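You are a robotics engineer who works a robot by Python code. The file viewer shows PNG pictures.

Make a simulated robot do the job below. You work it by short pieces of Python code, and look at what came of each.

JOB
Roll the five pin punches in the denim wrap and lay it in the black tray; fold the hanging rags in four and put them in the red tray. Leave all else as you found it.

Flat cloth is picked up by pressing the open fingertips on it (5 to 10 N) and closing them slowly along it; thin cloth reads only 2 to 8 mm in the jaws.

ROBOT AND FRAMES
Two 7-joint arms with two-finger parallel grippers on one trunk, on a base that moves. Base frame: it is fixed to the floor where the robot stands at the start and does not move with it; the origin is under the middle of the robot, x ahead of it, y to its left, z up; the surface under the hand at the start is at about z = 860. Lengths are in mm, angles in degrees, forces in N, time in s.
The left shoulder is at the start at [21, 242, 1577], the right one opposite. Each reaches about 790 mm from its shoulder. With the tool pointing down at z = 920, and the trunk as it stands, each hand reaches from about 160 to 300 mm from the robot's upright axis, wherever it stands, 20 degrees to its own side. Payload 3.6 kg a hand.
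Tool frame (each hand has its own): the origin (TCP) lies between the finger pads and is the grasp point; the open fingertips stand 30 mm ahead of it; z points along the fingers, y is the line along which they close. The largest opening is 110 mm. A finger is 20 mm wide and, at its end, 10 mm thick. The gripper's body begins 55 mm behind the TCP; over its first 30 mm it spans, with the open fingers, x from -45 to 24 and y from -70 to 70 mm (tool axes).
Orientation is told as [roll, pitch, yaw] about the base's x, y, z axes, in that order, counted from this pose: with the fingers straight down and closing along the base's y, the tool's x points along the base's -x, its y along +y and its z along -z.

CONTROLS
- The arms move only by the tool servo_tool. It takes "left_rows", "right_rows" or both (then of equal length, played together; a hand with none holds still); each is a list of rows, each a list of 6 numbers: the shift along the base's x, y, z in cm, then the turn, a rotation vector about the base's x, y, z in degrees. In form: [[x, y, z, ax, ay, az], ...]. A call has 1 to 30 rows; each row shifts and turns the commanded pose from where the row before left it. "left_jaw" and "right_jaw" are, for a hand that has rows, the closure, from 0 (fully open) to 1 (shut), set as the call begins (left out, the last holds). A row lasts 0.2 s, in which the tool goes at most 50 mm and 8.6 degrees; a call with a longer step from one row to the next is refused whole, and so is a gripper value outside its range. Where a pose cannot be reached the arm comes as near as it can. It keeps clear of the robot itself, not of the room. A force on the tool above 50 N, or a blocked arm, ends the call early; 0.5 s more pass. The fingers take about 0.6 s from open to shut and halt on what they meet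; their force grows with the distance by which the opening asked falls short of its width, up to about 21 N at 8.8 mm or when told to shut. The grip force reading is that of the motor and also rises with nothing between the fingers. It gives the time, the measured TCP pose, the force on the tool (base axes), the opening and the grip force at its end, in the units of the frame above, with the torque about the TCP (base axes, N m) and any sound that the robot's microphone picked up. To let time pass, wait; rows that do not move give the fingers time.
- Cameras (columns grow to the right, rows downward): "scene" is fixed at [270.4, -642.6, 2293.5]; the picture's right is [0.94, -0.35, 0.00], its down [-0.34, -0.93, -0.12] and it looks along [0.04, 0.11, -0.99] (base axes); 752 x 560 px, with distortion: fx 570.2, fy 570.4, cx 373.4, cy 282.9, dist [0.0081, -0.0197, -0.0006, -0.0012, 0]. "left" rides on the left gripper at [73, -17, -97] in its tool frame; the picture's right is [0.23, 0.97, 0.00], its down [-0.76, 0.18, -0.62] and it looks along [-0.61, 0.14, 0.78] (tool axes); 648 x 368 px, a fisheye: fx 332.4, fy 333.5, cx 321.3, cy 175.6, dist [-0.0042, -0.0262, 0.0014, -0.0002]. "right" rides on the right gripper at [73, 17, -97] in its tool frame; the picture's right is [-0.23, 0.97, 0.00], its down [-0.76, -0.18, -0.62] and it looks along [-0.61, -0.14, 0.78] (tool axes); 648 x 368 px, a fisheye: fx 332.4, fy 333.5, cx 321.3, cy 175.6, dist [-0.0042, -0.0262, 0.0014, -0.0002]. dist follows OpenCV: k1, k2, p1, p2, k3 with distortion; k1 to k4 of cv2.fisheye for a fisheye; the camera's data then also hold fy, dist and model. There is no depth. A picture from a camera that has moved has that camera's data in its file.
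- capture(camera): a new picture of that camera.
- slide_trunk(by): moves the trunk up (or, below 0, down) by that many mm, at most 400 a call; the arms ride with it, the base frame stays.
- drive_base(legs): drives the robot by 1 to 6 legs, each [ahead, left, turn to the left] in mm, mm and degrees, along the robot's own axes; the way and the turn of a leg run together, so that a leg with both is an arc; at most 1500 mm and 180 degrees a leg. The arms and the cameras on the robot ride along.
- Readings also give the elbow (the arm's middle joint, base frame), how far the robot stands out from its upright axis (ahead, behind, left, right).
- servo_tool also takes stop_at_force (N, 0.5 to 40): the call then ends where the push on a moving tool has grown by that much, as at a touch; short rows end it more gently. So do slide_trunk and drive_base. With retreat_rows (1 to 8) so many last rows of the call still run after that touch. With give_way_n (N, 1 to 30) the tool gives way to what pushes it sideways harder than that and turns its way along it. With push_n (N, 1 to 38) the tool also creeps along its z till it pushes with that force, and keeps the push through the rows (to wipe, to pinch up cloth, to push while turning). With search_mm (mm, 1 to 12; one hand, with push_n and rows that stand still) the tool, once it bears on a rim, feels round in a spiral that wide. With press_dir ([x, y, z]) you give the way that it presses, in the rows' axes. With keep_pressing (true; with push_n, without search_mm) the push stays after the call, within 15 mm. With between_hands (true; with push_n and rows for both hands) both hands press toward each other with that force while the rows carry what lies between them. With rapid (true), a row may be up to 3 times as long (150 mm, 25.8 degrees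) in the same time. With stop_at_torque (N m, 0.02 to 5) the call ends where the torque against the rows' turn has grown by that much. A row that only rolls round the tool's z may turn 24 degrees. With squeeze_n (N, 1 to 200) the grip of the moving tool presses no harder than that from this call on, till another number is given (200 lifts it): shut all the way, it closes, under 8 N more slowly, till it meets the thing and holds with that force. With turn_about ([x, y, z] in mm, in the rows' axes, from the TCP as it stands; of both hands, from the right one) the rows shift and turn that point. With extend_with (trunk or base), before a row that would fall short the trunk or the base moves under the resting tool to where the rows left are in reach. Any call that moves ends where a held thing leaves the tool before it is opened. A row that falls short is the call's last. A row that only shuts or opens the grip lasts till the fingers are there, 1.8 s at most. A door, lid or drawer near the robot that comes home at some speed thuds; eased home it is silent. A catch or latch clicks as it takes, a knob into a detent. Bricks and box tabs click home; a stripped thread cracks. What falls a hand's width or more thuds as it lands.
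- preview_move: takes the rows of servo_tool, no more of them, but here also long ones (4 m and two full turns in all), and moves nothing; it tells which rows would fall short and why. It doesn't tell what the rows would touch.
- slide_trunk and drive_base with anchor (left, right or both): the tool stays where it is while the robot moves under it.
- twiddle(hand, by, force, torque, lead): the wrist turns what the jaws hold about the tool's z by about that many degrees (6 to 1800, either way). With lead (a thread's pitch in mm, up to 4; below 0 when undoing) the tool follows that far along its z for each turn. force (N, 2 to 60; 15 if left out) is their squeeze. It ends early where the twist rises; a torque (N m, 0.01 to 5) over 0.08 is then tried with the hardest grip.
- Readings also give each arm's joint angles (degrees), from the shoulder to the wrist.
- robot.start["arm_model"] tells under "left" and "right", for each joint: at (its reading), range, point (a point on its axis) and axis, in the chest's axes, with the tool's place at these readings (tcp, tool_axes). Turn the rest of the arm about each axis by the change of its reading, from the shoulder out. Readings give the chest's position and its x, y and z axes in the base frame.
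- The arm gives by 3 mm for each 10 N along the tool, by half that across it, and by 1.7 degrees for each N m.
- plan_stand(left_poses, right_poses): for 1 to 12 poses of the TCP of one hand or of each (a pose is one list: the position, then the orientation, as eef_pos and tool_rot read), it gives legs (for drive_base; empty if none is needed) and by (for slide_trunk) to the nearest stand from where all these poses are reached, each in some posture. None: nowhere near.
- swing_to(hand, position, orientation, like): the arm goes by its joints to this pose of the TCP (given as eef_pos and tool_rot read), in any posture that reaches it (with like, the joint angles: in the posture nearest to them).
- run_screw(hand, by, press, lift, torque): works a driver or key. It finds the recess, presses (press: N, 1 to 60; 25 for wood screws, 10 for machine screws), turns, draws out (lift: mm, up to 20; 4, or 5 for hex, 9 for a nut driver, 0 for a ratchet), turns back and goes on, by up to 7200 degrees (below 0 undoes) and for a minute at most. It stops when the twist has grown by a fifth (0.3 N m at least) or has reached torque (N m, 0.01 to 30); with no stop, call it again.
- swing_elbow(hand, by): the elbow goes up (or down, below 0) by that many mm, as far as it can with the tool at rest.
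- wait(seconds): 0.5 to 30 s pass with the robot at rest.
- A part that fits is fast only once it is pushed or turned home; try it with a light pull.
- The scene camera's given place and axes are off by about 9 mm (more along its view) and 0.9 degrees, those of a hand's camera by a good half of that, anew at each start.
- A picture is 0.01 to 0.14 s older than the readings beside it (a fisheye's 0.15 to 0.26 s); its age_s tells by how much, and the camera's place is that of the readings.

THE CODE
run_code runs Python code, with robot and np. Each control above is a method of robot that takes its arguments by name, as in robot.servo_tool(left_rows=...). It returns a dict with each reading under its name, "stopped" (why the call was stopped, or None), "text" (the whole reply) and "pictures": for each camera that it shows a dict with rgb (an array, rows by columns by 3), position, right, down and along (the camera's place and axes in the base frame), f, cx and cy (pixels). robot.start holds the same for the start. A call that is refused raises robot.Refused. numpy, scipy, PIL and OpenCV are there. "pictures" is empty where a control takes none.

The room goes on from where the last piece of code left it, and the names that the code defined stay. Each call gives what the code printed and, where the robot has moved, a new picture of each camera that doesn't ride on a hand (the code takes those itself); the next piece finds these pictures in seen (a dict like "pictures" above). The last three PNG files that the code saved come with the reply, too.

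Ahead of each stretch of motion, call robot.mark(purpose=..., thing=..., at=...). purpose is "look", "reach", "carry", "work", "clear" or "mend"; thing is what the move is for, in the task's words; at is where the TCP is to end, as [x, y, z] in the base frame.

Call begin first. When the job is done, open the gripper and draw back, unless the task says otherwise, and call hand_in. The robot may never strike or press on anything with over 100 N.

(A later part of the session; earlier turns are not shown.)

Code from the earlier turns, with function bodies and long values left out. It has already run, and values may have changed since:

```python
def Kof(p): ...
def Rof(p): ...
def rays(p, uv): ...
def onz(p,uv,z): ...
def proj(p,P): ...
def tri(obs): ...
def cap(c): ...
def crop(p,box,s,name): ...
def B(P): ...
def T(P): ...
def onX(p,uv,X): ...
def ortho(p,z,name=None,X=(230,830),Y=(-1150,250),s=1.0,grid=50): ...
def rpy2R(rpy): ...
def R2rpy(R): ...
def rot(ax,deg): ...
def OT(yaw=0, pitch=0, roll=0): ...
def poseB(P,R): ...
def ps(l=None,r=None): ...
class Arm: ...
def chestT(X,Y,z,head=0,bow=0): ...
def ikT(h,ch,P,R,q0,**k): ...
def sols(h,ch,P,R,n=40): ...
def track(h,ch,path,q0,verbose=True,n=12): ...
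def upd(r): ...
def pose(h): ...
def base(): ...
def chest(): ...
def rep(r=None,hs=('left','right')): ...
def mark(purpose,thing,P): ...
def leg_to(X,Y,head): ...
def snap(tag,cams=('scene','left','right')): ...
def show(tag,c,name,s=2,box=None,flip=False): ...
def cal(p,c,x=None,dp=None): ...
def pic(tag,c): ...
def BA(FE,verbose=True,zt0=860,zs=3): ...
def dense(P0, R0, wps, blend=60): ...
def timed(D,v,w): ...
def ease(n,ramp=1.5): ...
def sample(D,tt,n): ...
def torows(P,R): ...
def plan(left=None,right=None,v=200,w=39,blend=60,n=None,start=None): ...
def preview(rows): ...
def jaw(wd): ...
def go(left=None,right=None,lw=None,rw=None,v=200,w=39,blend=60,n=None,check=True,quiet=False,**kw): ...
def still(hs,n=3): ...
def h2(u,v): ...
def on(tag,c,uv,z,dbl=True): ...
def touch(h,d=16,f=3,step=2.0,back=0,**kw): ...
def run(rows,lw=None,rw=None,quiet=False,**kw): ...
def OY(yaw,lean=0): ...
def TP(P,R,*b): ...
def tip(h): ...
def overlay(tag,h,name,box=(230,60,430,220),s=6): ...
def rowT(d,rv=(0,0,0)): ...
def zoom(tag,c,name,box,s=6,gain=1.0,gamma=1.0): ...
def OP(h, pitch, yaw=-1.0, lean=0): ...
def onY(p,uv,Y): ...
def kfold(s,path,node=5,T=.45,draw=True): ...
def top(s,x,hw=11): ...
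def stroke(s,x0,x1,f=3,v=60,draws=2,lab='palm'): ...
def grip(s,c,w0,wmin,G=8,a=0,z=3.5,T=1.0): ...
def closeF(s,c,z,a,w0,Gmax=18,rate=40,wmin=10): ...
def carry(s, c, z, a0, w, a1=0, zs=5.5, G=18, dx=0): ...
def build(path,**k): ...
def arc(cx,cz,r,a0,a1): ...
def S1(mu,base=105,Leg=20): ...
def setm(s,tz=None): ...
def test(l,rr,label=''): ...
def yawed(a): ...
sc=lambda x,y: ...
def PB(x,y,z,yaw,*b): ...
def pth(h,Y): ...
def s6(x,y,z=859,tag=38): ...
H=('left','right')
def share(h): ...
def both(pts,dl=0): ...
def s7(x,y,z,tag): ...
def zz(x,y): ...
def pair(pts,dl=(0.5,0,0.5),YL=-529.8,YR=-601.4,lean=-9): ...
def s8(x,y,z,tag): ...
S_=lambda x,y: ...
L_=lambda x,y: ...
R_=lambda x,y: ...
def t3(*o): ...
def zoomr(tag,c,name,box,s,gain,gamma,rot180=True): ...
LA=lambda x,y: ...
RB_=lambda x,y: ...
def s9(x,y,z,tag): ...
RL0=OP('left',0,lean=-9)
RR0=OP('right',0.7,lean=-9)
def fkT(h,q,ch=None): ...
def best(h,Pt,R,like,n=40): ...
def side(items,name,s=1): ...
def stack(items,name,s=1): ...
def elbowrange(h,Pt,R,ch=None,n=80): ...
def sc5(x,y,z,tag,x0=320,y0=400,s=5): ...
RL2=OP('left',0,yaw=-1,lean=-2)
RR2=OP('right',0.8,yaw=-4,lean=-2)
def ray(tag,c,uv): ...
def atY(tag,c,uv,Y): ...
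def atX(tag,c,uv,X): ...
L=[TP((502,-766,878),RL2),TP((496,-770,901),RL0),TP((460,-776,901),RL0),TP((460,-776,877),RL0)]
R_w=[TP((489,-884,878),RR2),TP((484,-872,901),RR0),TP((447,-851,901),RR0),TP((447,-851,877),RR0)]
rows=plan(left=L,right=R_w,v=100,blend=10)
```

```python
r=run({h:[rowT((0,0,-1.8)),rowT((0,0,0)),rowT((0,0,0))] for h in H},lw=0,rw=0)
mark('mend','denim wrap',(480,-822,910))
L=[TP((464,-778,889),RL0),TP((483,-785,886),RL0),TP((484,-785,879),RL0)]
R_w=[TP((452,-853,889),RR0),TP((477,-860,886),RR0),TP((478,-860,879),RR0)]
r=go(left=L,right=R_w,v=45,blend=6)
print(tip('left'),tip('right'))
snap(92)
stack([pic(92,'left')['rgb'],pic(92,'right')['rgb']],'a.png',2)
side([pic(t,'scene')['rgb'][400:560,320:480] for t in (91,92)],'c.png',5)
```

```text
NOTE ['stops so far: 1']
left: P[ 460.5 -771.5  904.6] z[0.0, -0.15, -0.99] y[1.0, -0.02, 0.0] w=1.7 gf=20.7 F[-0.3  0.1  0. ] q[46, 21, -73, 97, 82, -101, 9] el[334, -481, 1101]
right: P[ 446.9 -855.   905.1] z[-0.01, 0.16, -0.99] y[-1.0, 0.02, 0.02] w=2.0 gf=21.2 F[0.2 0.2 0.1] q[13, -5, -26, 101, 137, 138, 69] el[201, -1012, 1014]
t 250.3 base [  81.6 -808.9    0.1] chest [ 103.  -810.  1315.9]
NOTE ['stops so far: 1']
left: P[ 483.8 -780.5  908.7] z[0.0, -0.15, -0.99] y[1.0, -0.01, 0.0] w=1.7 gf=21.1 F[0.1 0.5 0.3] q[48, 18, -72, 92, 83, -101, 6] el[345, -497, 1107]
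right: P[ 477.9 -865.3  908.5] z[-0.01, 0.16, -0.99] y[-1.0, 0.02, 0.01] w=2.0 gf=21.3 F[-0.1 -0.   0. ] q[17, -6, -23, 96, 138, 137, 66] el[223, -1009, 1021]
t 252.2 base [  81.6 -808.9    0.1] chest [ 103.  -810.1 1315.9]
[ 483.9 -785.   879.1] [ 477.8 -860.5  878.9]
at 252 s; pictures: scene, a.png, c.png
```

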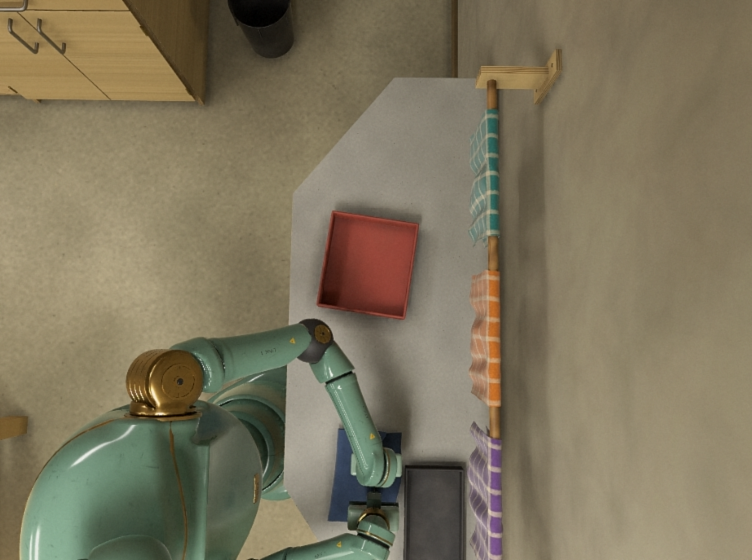

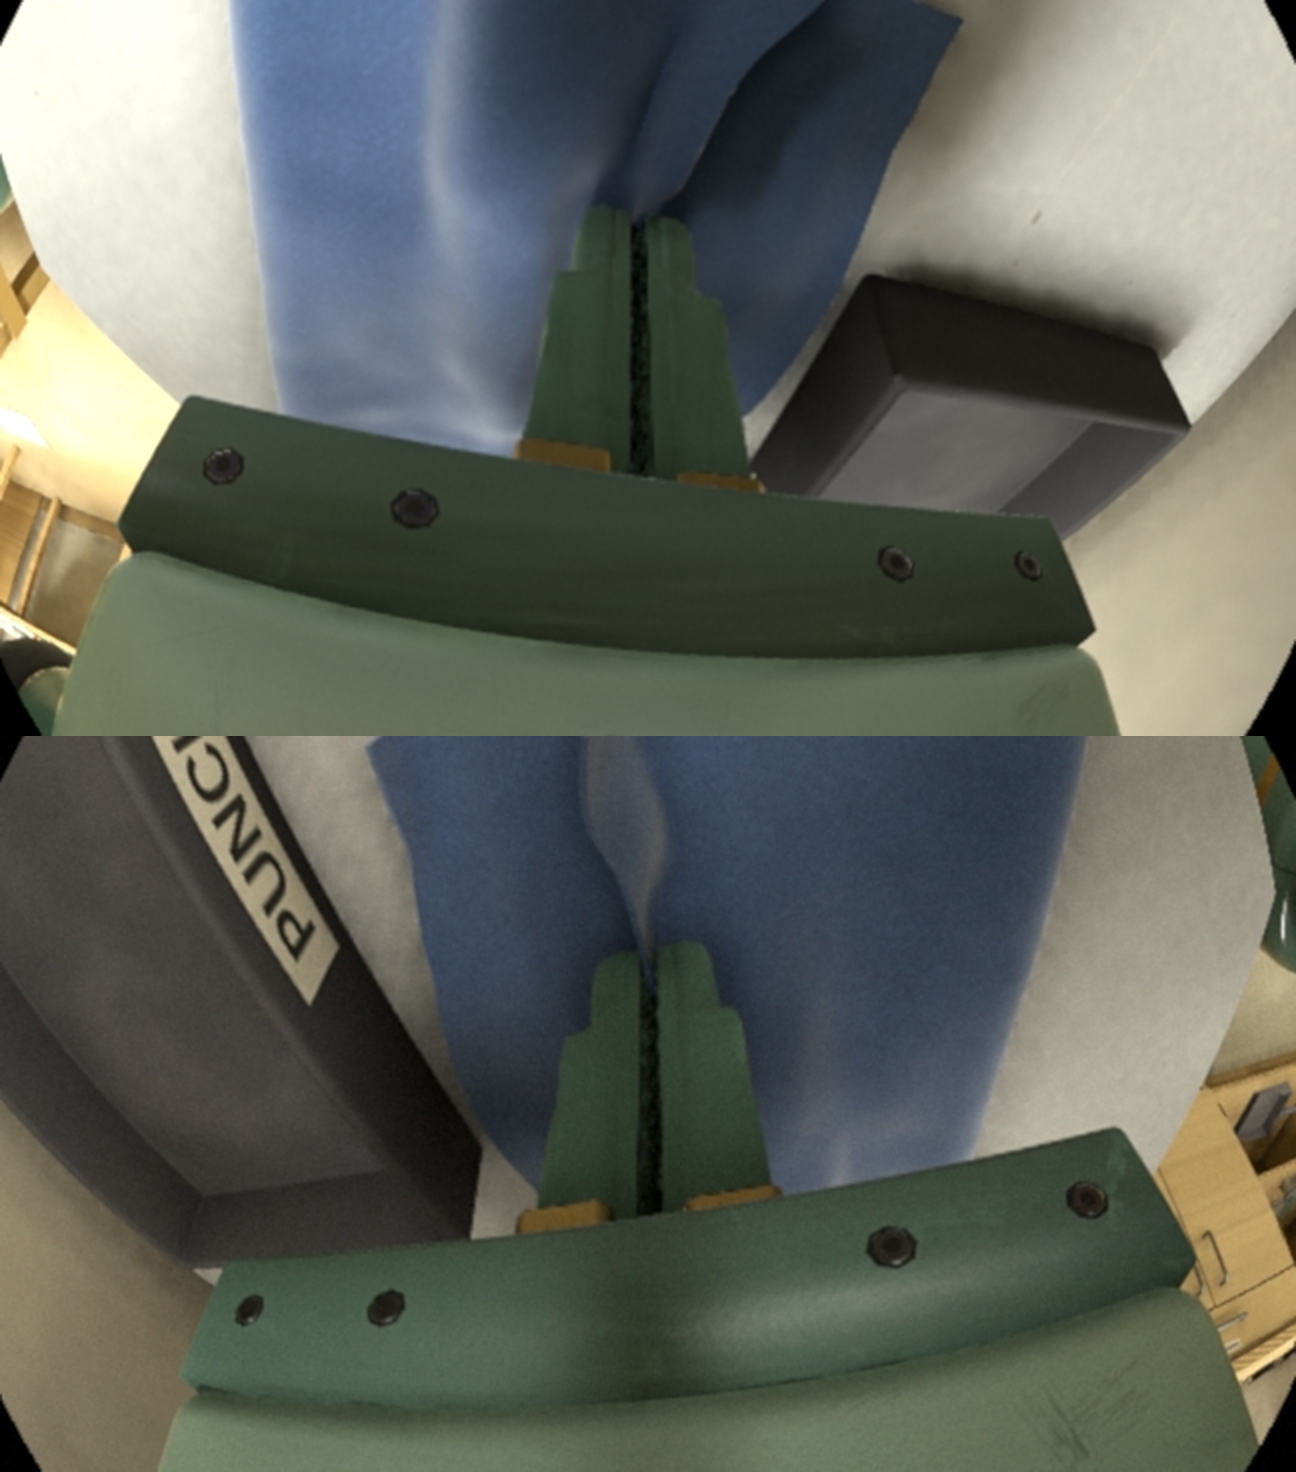

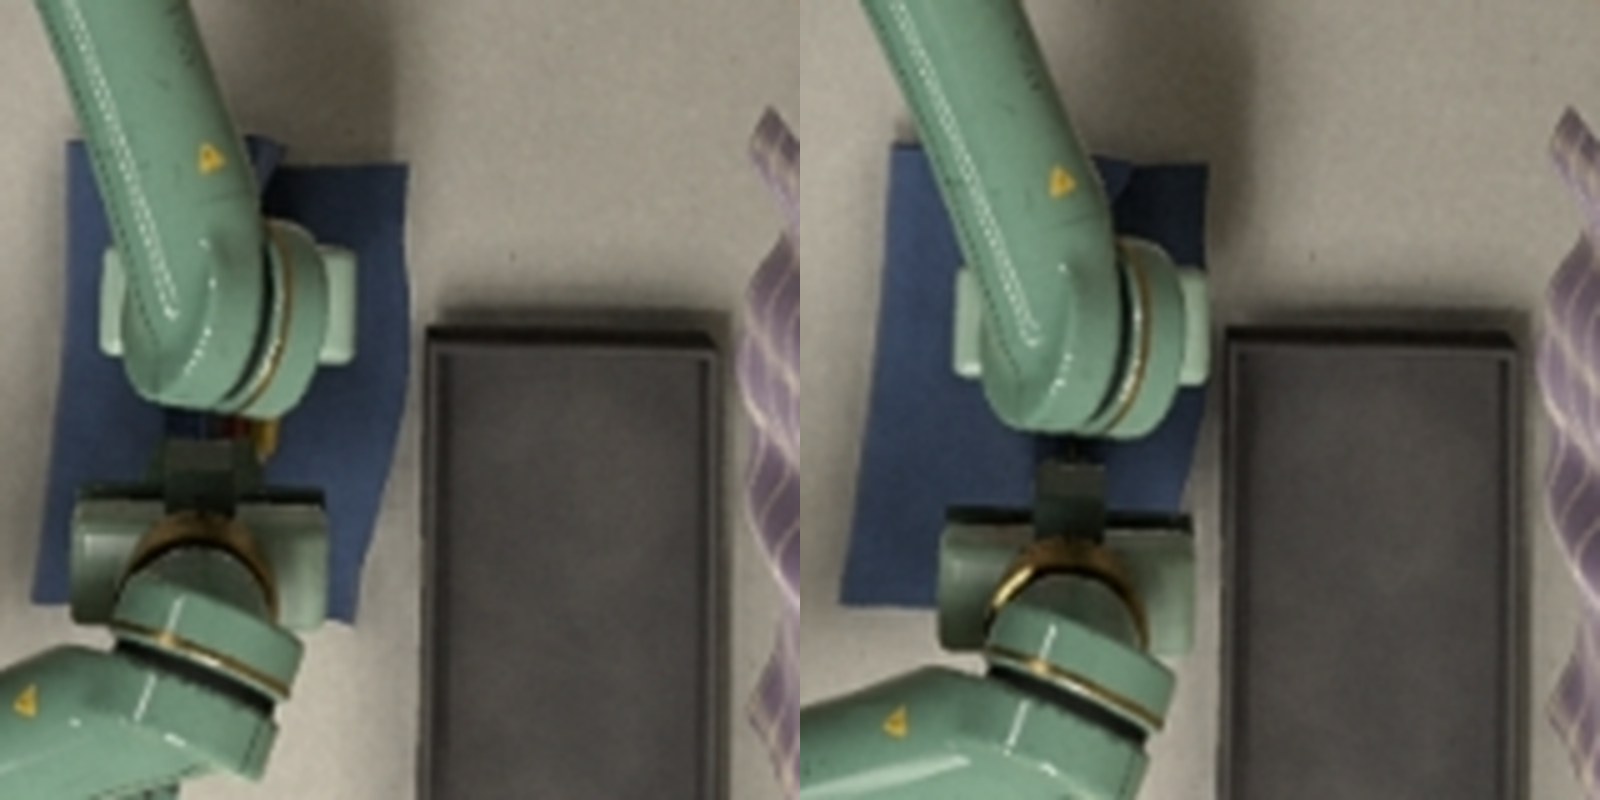

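```python
mark('mend','pin punches',(515,-812,895))
r=run({h:[rowT((2,0,1)),rowT((3,0,6))] for h in H},lw=18,rw=18,quiet=True)
L=[TP((494,-783,898),RL0),TP((520,-774,896),RL0),TP((520,-774,872),RL0)]
R_w=[TP((488,-858,898),RR0),TP((514,-848,896),RR0),TP((514,-848,872),RR0)]
rows=plan(left=L,right=R_w,v=90,blend=10)
r=run({h:rows[h][:2] for h in rows},quiet=True)
r=run({h:rows[h][2:] for h in rows},lw=0,rw=0)
print(tip('left'),tip('right'))
snap(93)
stack([pic(93,'left')['rgb'],pic(93,'right')['rgb']],'a.png',2)
```

```text
NOTE ['stops so far: 1']
NOTE ['stops so far: 1']
NOTE ['stops so far: 1']
left: P[ 520.3 -769.   901.1] z[-0.01, -0.15, -0.99] y[1.0, -0.02, -0.01] w=0.0 gf=16.6 F[0.2 0.2 0.2] q[50, 16, -70, 82, 84, -98, -3] el[353, -506, 1113]
right: P[ 514.6 -852.4  901.4] z[-0.01, 0.15, -0.99] y[-1.0, 0.02, 0.01] w=0.0 gf=17.0 F[ 0.3  0.1 -0.2] q[23, -10, -20, 84, 139, 130, 68] el[251, -986, 1037]
t 255.3 base [  81.6 -808.9    0.1] chest [ 103.1 -809.7 1316.6]
[ 520.  -773.6  871.5] [ 514.4 -847.8  871.7]
at 255 s; pictures: scene, a.png
```

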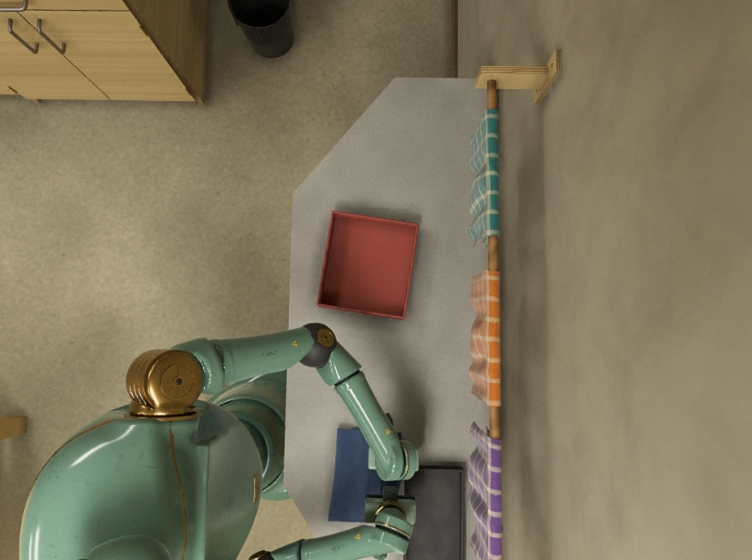

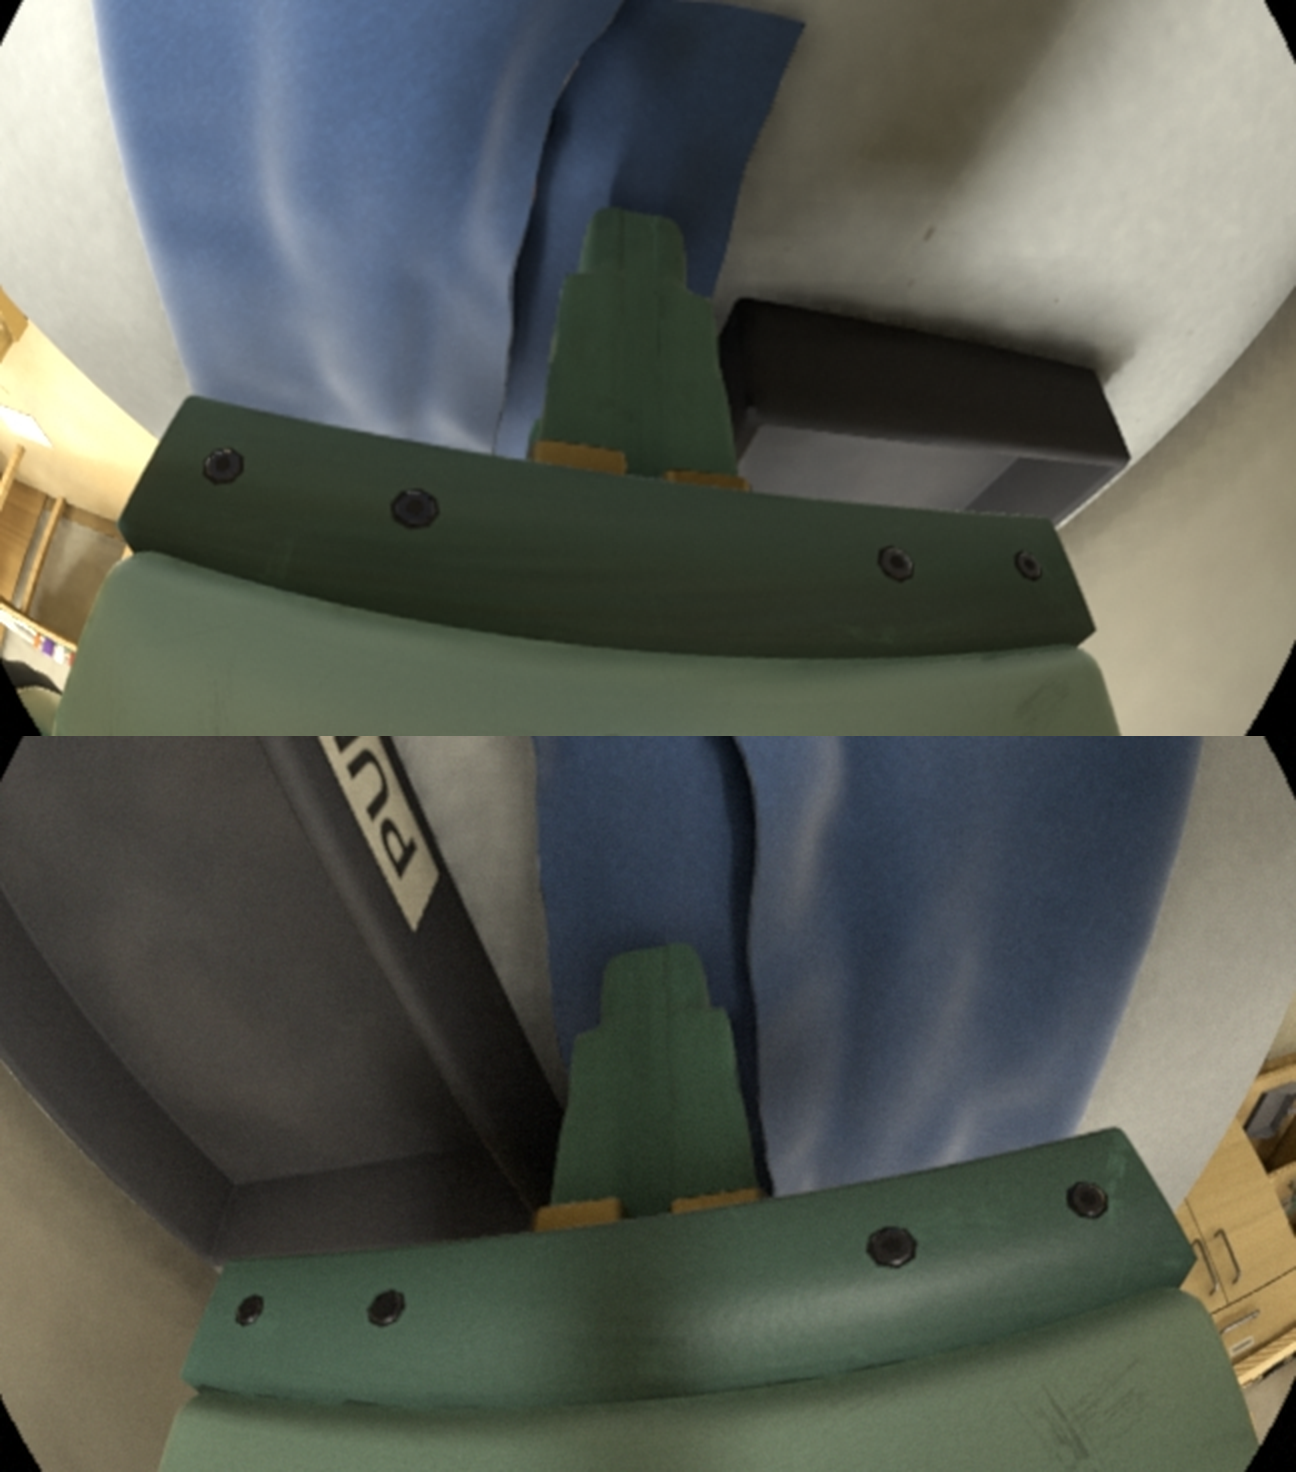

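```python
RR18=OP('right',0,yaw=-3,lean=-19); RL9=OP('left',0,yaw=-3,lean=-9)
mark('mend','pin punches',(460,-812,895))
L=[TP((517,-774,865),RL9),TP((464,-774,865),RL9)]
R_w=[TP((513,-849,866.5),RR18),TP((459,-849,866.5),RR18)]
r=go(left=L[:1],right=R_w[:1],v=40,w=20)
r=go(left=L[1:],right=R_w[1:],v=35)
print(tip('left'),tip('right'))
snap(94)
stack([pic(94,'left')['rgb'],pic(94,'right')['rgb']],'a.png',2)
side([pic(t,'scene')['rgb'][400:560,310:470] for t in (93,94)],'c.png',5)
```

```text
NOTE ['stops so far: 1']
left: P[ 517.5 -769.4  895.3] z[-0.01, -0.16, -0.99] y[1.0, -0.05, 0.0] w=0.0 gf=16.5 F[-0.   0.1  0.1] q[49, 17, -70, 82, 83, -97, -5] el[350, -505, 1110]
right: P[ 512.4 -860.1  895.5] z[0.01, 0.33, -0.94] y[-1.0, 0.05, 0.0] w=0.0 gf=16.0 F[0.2 0.2 0.2] q[19, -8, -15, 88, 153, 122, 71] el[235, -1003, 1027]
t 256.5 base [  81.6 -808.9    0.1] chest [ 103.  -809.9 1316.4]
NOTE ['stops so far: 1']
left: P[ 464.3 -769.6  894.9] z[-0.01, -0.16, -0.99] y[1.0, -0.05, 0.0] w=0.0 gf=16.5 F[ 0.2  0.6 -0.1] q[45, 21, -72, 95, 81, -100, 4] el[329, -484, 1096]
right: P[ 458.8 -857.8  894.4] z[0.02, 0.32, -0.95] y[-1.0, 0.06, 0.0] w=0.0 gf=16.7 F[ 0.8 -0.8 -0.1] q[10, -6, -19, 100, 150, 126, 72] el[187, -1009, 1011]
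t 258.8 base [  81.6 -808.9    0.1] chest [ 103.3 -810.1 1316.1]
[ 464.  -774.4  865.3] [ 459.3 -848.1  866. ]
at 259 s; pictures: scene, a.png, c.png
```

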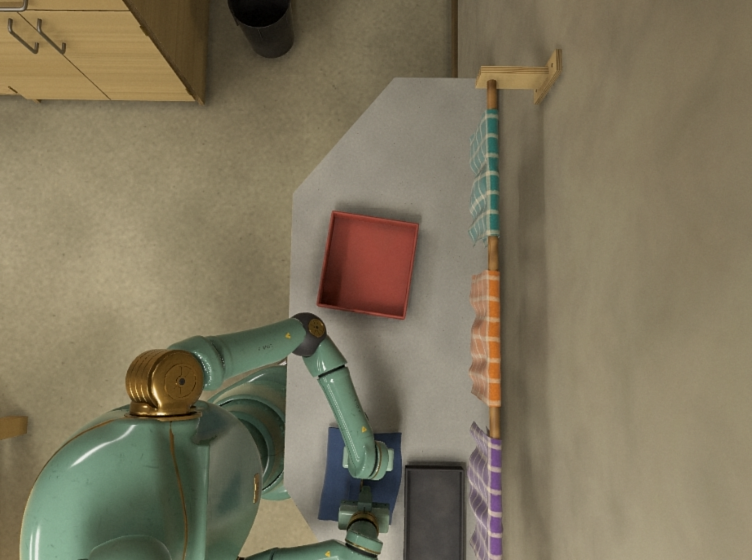

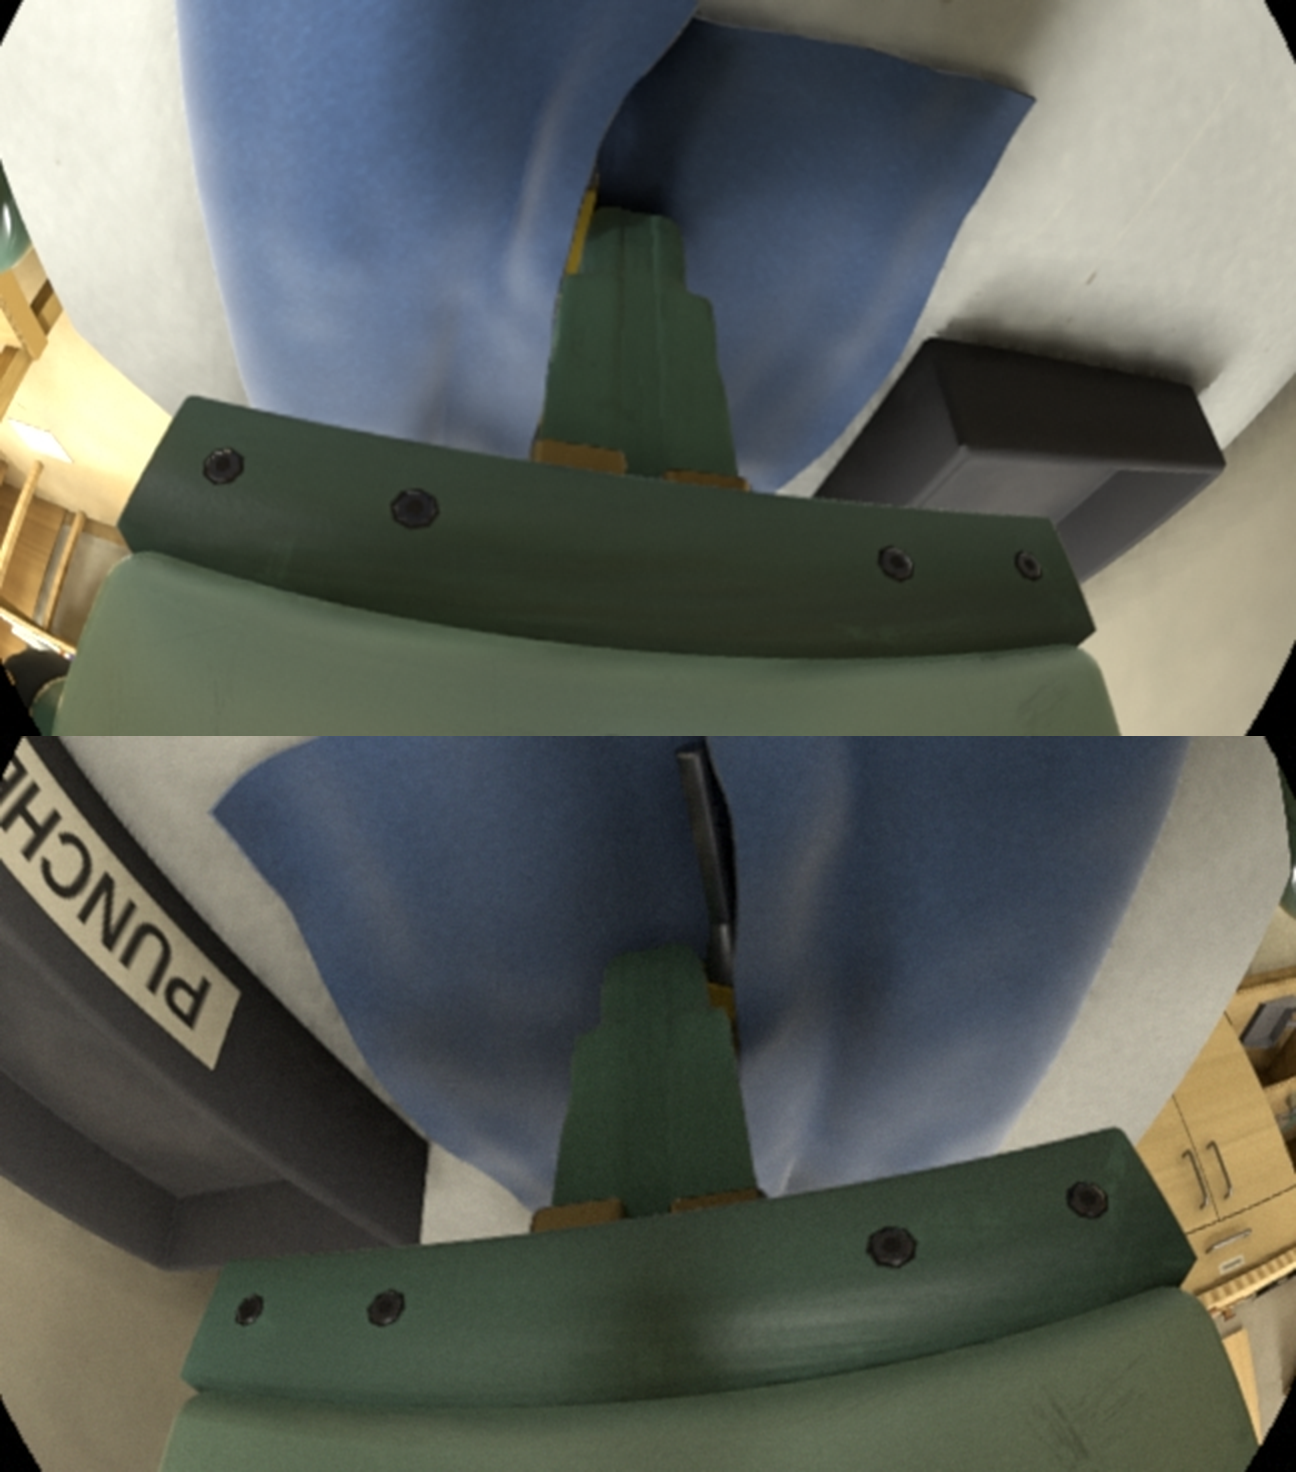

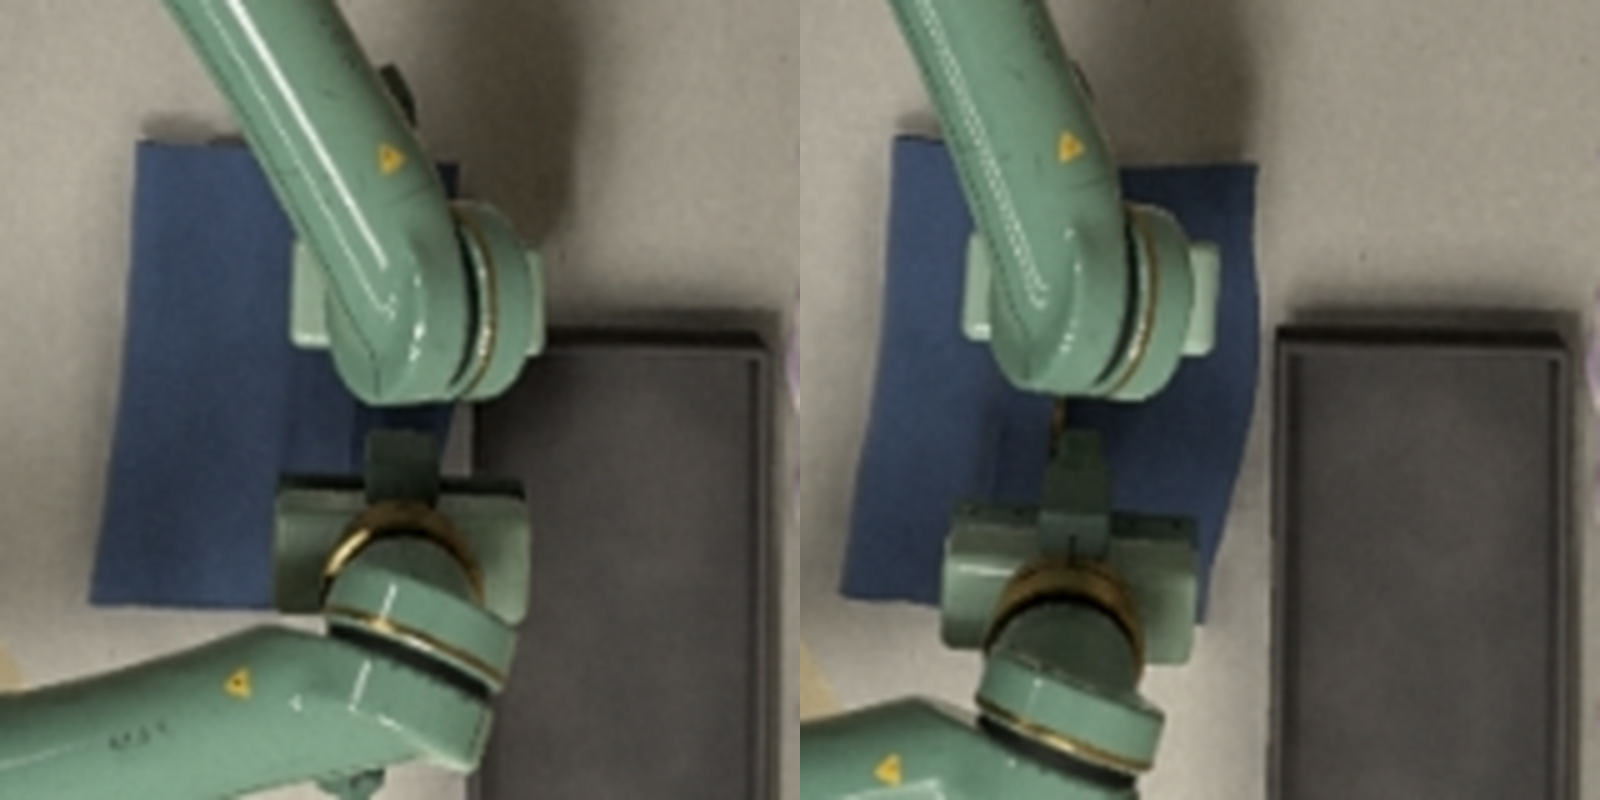

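```python
mark('mend','pin punches',(413,-812,895))
r=go(left=[TP((416,-774,865),RL9)],right=[TP((410,-849,866.5),RR18)],v=32)
print(tip('left'),tip('right'))
snap(95)
stack([pic(95,'left')['rgb'],pic(95,'right')['rgb']],'a.png',2)
side([pic(t,'scene')['rgb'][400:560,290:450] for t in (94,95)],'c.png',5)
```

```text
NOTE ['stops so far: 1']
left: P[ 416.6 -769.   894.4] z[-0.01, -0.16, -0.99] y[1.0, -0.05, 0.0] w=0.0 gf=16.8 F[0.6 0.2 0.4] q[42, 24, -74, 105, 78, -102, 11] el[314, -469, 1088]
right: P[ 408.6 -859.3  895.1] z[0.02, 0.32, -0.95] y[-1.0, 0.06, -0.0] w=0.0 gf=16.3 F[1.3 0.1 0.9] q[2, -4, -22, 110, 148, 127, 73] el[142, -1018, 1004]
t 261.3 base [  81.6 -808.9    0.1] chest [ 103.  -810.1 1316.2]
[ 416.3 -773.8  864.8] [ 409.1 -849.6  866.7]
at 261 s; pictures: scene, a.png, c.png
```

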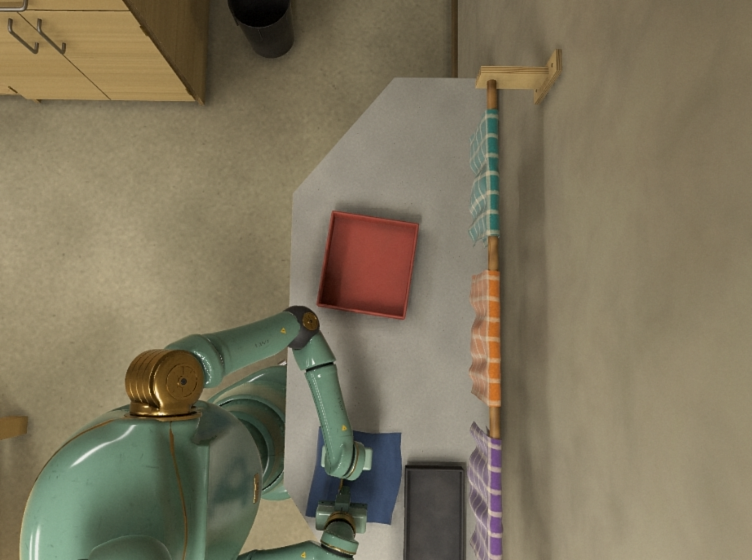

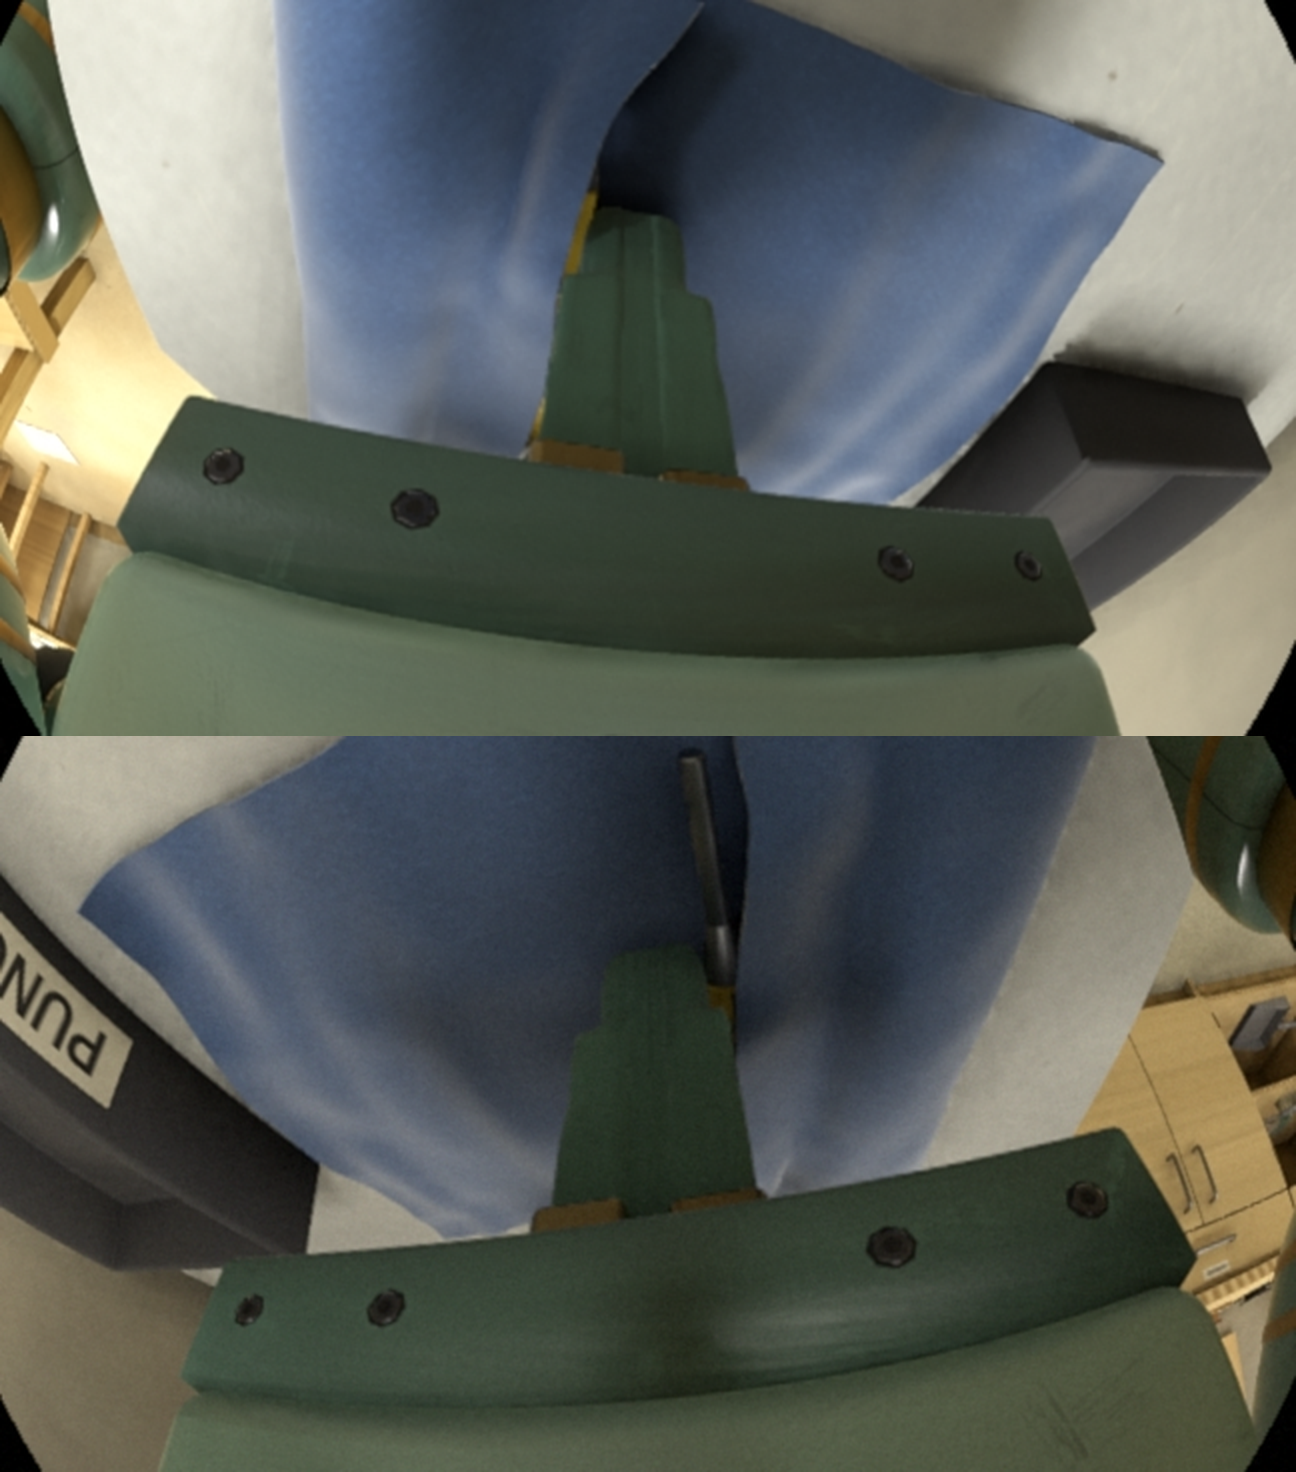

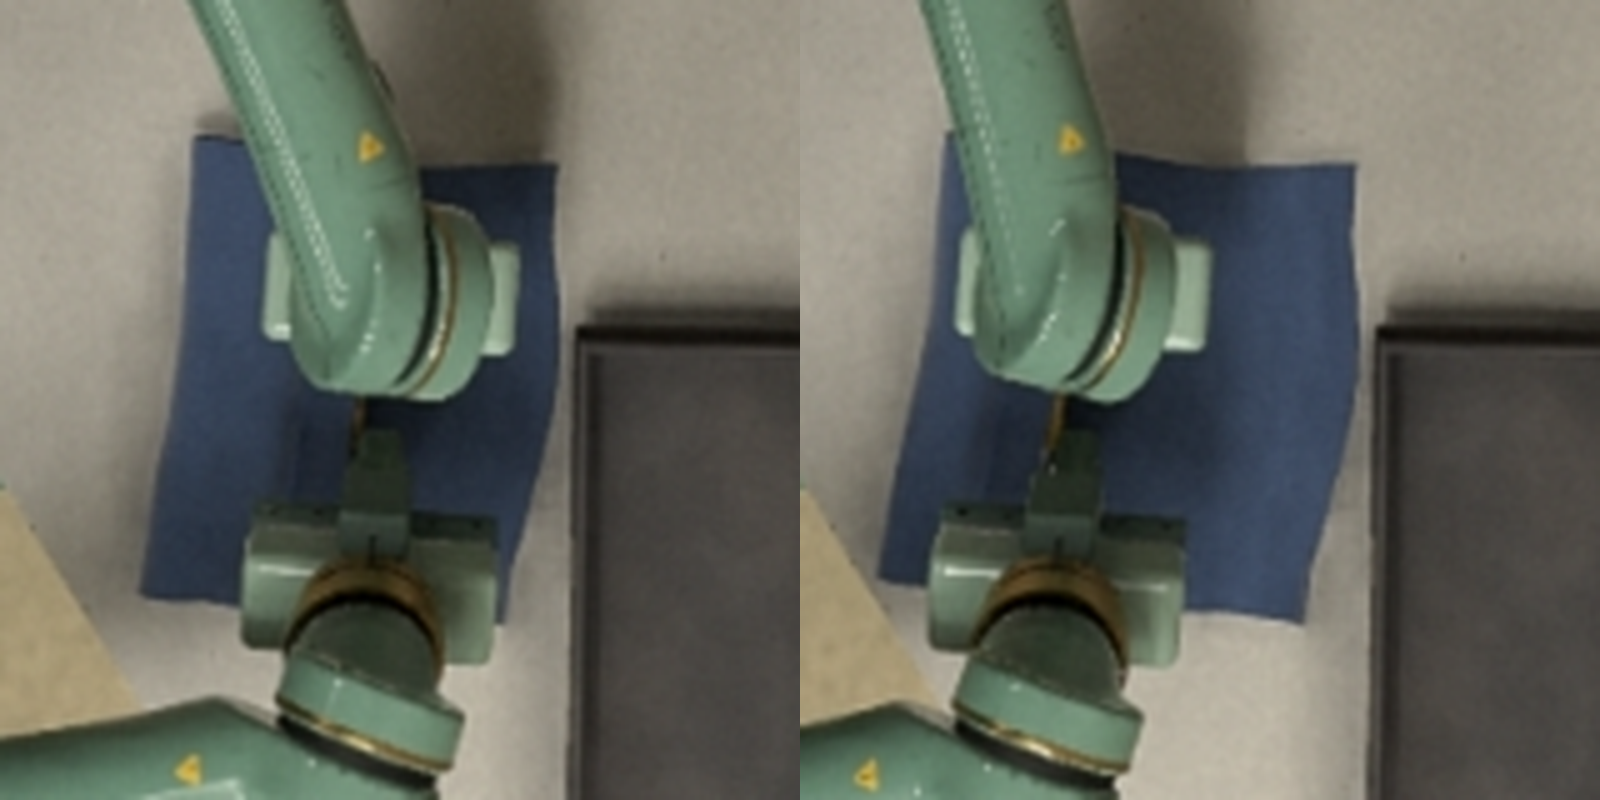

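```python
f=lambda x,y,z: sc5(x,y,z,95,290,400,5)
for p,z in [((148,130),868),((135,300),868),((105,420),868),((78,580),868),((557,165),860),((560,330),860),((535,460),860),((505,625),860),((320,152),860),((390,612),860),((258,410),868)]:
    print(p,f(*p,z))
print('L rear',on(95,'left',[(275,10),(290,200),(310,410)],868))
print('L flap end',on(95,'left',[(703,3),(625,100),(585,200)],874))
print('R rear',on(95,'right',[(1092,10),(1040,150),(975,300),(920,430)],868))
print('R flap end',on(95,'right',[(735,5),(748,120),(738,260)],872),'pin',on(95,'right',[(690,20),(720,250)],866))
print('L end',on(95,'left',[(1163,160),(1100,265),(1040,365),(890,498)],860))
print('R end',on(95,'right',[(80,175),(155,245),(245,370),(440,500)],860))
```

```text
(148, 130) [ 341.9 -700.2  868. ]
(135, 300) [ 337.5 -781.1  868. ]
(105, 420) [ 324.4 -837.7  868. ]
(78, 580) [ 313.3 -912.4  868. ]
(557, 165) [ 542.3 -715.5  860. ]
(560, 330) [ 544.4 -794.1  860. ]
(535, 460) [ 532.8 -855.6  860. ]
(505, 625) [ 519.  -932.7  860. ]
(320, 152) [ 425.9 -710.7  860. ]
(390, 612) [ 463.4 -927.5  860. ]
(258, 410) [ 398.3 -832.   868. ]
L rear [[ 339.5 -726.4  868. ]
 [ 336.6 -773.9  868. ]
 [ 323.9 -859.1  868. ]]
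L flap end [[ 420.2 -716.2  874. ]
 [ 410.5 -737.1  874. ]
 [ 406.1 -760.5  874. ]]
R rear [[ 314.4 -896.3  868. ]
 [ 321.9 -860.7  868. ]
 [ 331.4 -807.6  868. ]
 [ 340.3 -726.5  868. ]]
R flap end [[ 382.9 -908.7  872. ]
 [ 384.9 -885.8  872. ]
 [ 392.9 -849.3  872. ]] pin [[ 390.2 -904.6  866. ]
 [ 396.4 -846.8  866. ]]
L end [[ 543.7 -720.2  860. ]
 [ 545.  -757.1  860. ]
 [ 550.4 -798.8  860. ]
 [ 535.6 -882.1  860. ]]
R end [[ 529.7 -927.1  860. ]
 [ 528.  -897.6  860. ]
 [ 546.  -841.   860. ]
 [ 541.5 -723.2  860. ]]
at 261 s; pictures: none, as the robot has not moved
```

```python
RLp=OP('left',0,yaw=-1,lean=-1); RRp=OP('right',0.8,yaw=-8,lean=-2)
mark('reach','denim wrap',(511,-826,892))
L=[TP((440,-772,880),RL9),TP((512,-764,880),RLp),TP((519,-764,864),RLp)]
R_w=[TP((432,-858,882),RR18),TP((497,-886,880),RRp),TP((503,-886,864),RRp)]
rows=plan(left=L,right=R_w,v=110,w=30,blend=14)
print(len(rows['left']),preview(rows))
r=run({h:rows[h][:2] for h in rows},quiet=True)
r=run({h:rows[h][2:] for h in rows},lw=34,rw=34)
rows={h:[rowT((0,0,-1.5))]+[rowT((0,0,0))]*5 for h in H}
r=run(rows,push_n=7,press_dir=[0,0,-1])
print(tip('left'),tip('right'),share('left'),share('right'))
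snap(96)
stack([pic(96,'left')['rgb'],pic(96,'right')['rgb']],'a.png',2)
```

```text
7 every row is in reach
NOTE ['stops so far: 1']
NOTE ['stops so far: 1']
left: P[ 518.7 -763.3  893.6] z[0.01, -0.01, -1.0] y[1.0, -0.02, 0.01] w=34.0 gf=0.0 F[-0.   0.3  0. ] q[52, 14, -73, 80, 83, -105, 3] el[359, -521, 1116]
right: P[ 502.8 -886.3  893.9] z[-0.01, 0.04, -1.0] y[-0.99, 0.13, 0.01] w=34.0 gf=0.1 F[0.1 0.1 0.1] q[22, -5, -24, 88, 136, 135, 74] el[247, -1015, 1030]
t 263.6 base [  81.6 -808.9    0.1] chest [ 102.9 -809.7 1316. ]
NOTE ['stops so far: 1']
left: P[ 518.6 -763.4  889.6] z[0.01, -0.01, -1.0] y[1.0, -0.02, 0.01] w=33.7 gf=0.0 F[1.  0.5 5.1] q[51, 13, -73, 79, 82, -104, 2] el[358, -522, 1114]
right: P[ 502.8 -886.4  890.5] z[-0.0, 0.04, -1.0] y[-0.99, 0.13, 0.01] w=34.0 gf=0.1 F[ 0.8 -0.   6.8] q[21, -5, -24, 88, 136, 133, 74] el[245, -1011, 1029]
t 265.0 base [  81.6 -808.9    0.1] chest [ 102.4 -809.8 1316. ]
[ 518.8 -763.7  859.6] [ 502.7 -885.3  860.5] ('F', array([1. , 0.5, 5.1]), 'load centre dX,dY', np.float64(-13.6), np.float64(0.8)) ('F', array([ 0.8, -0. ,  6.8]), 'load centre dX,dY', np.float64(12.9), np.float64(-18.4))
at 265 s; pictures: scene, a.png
```

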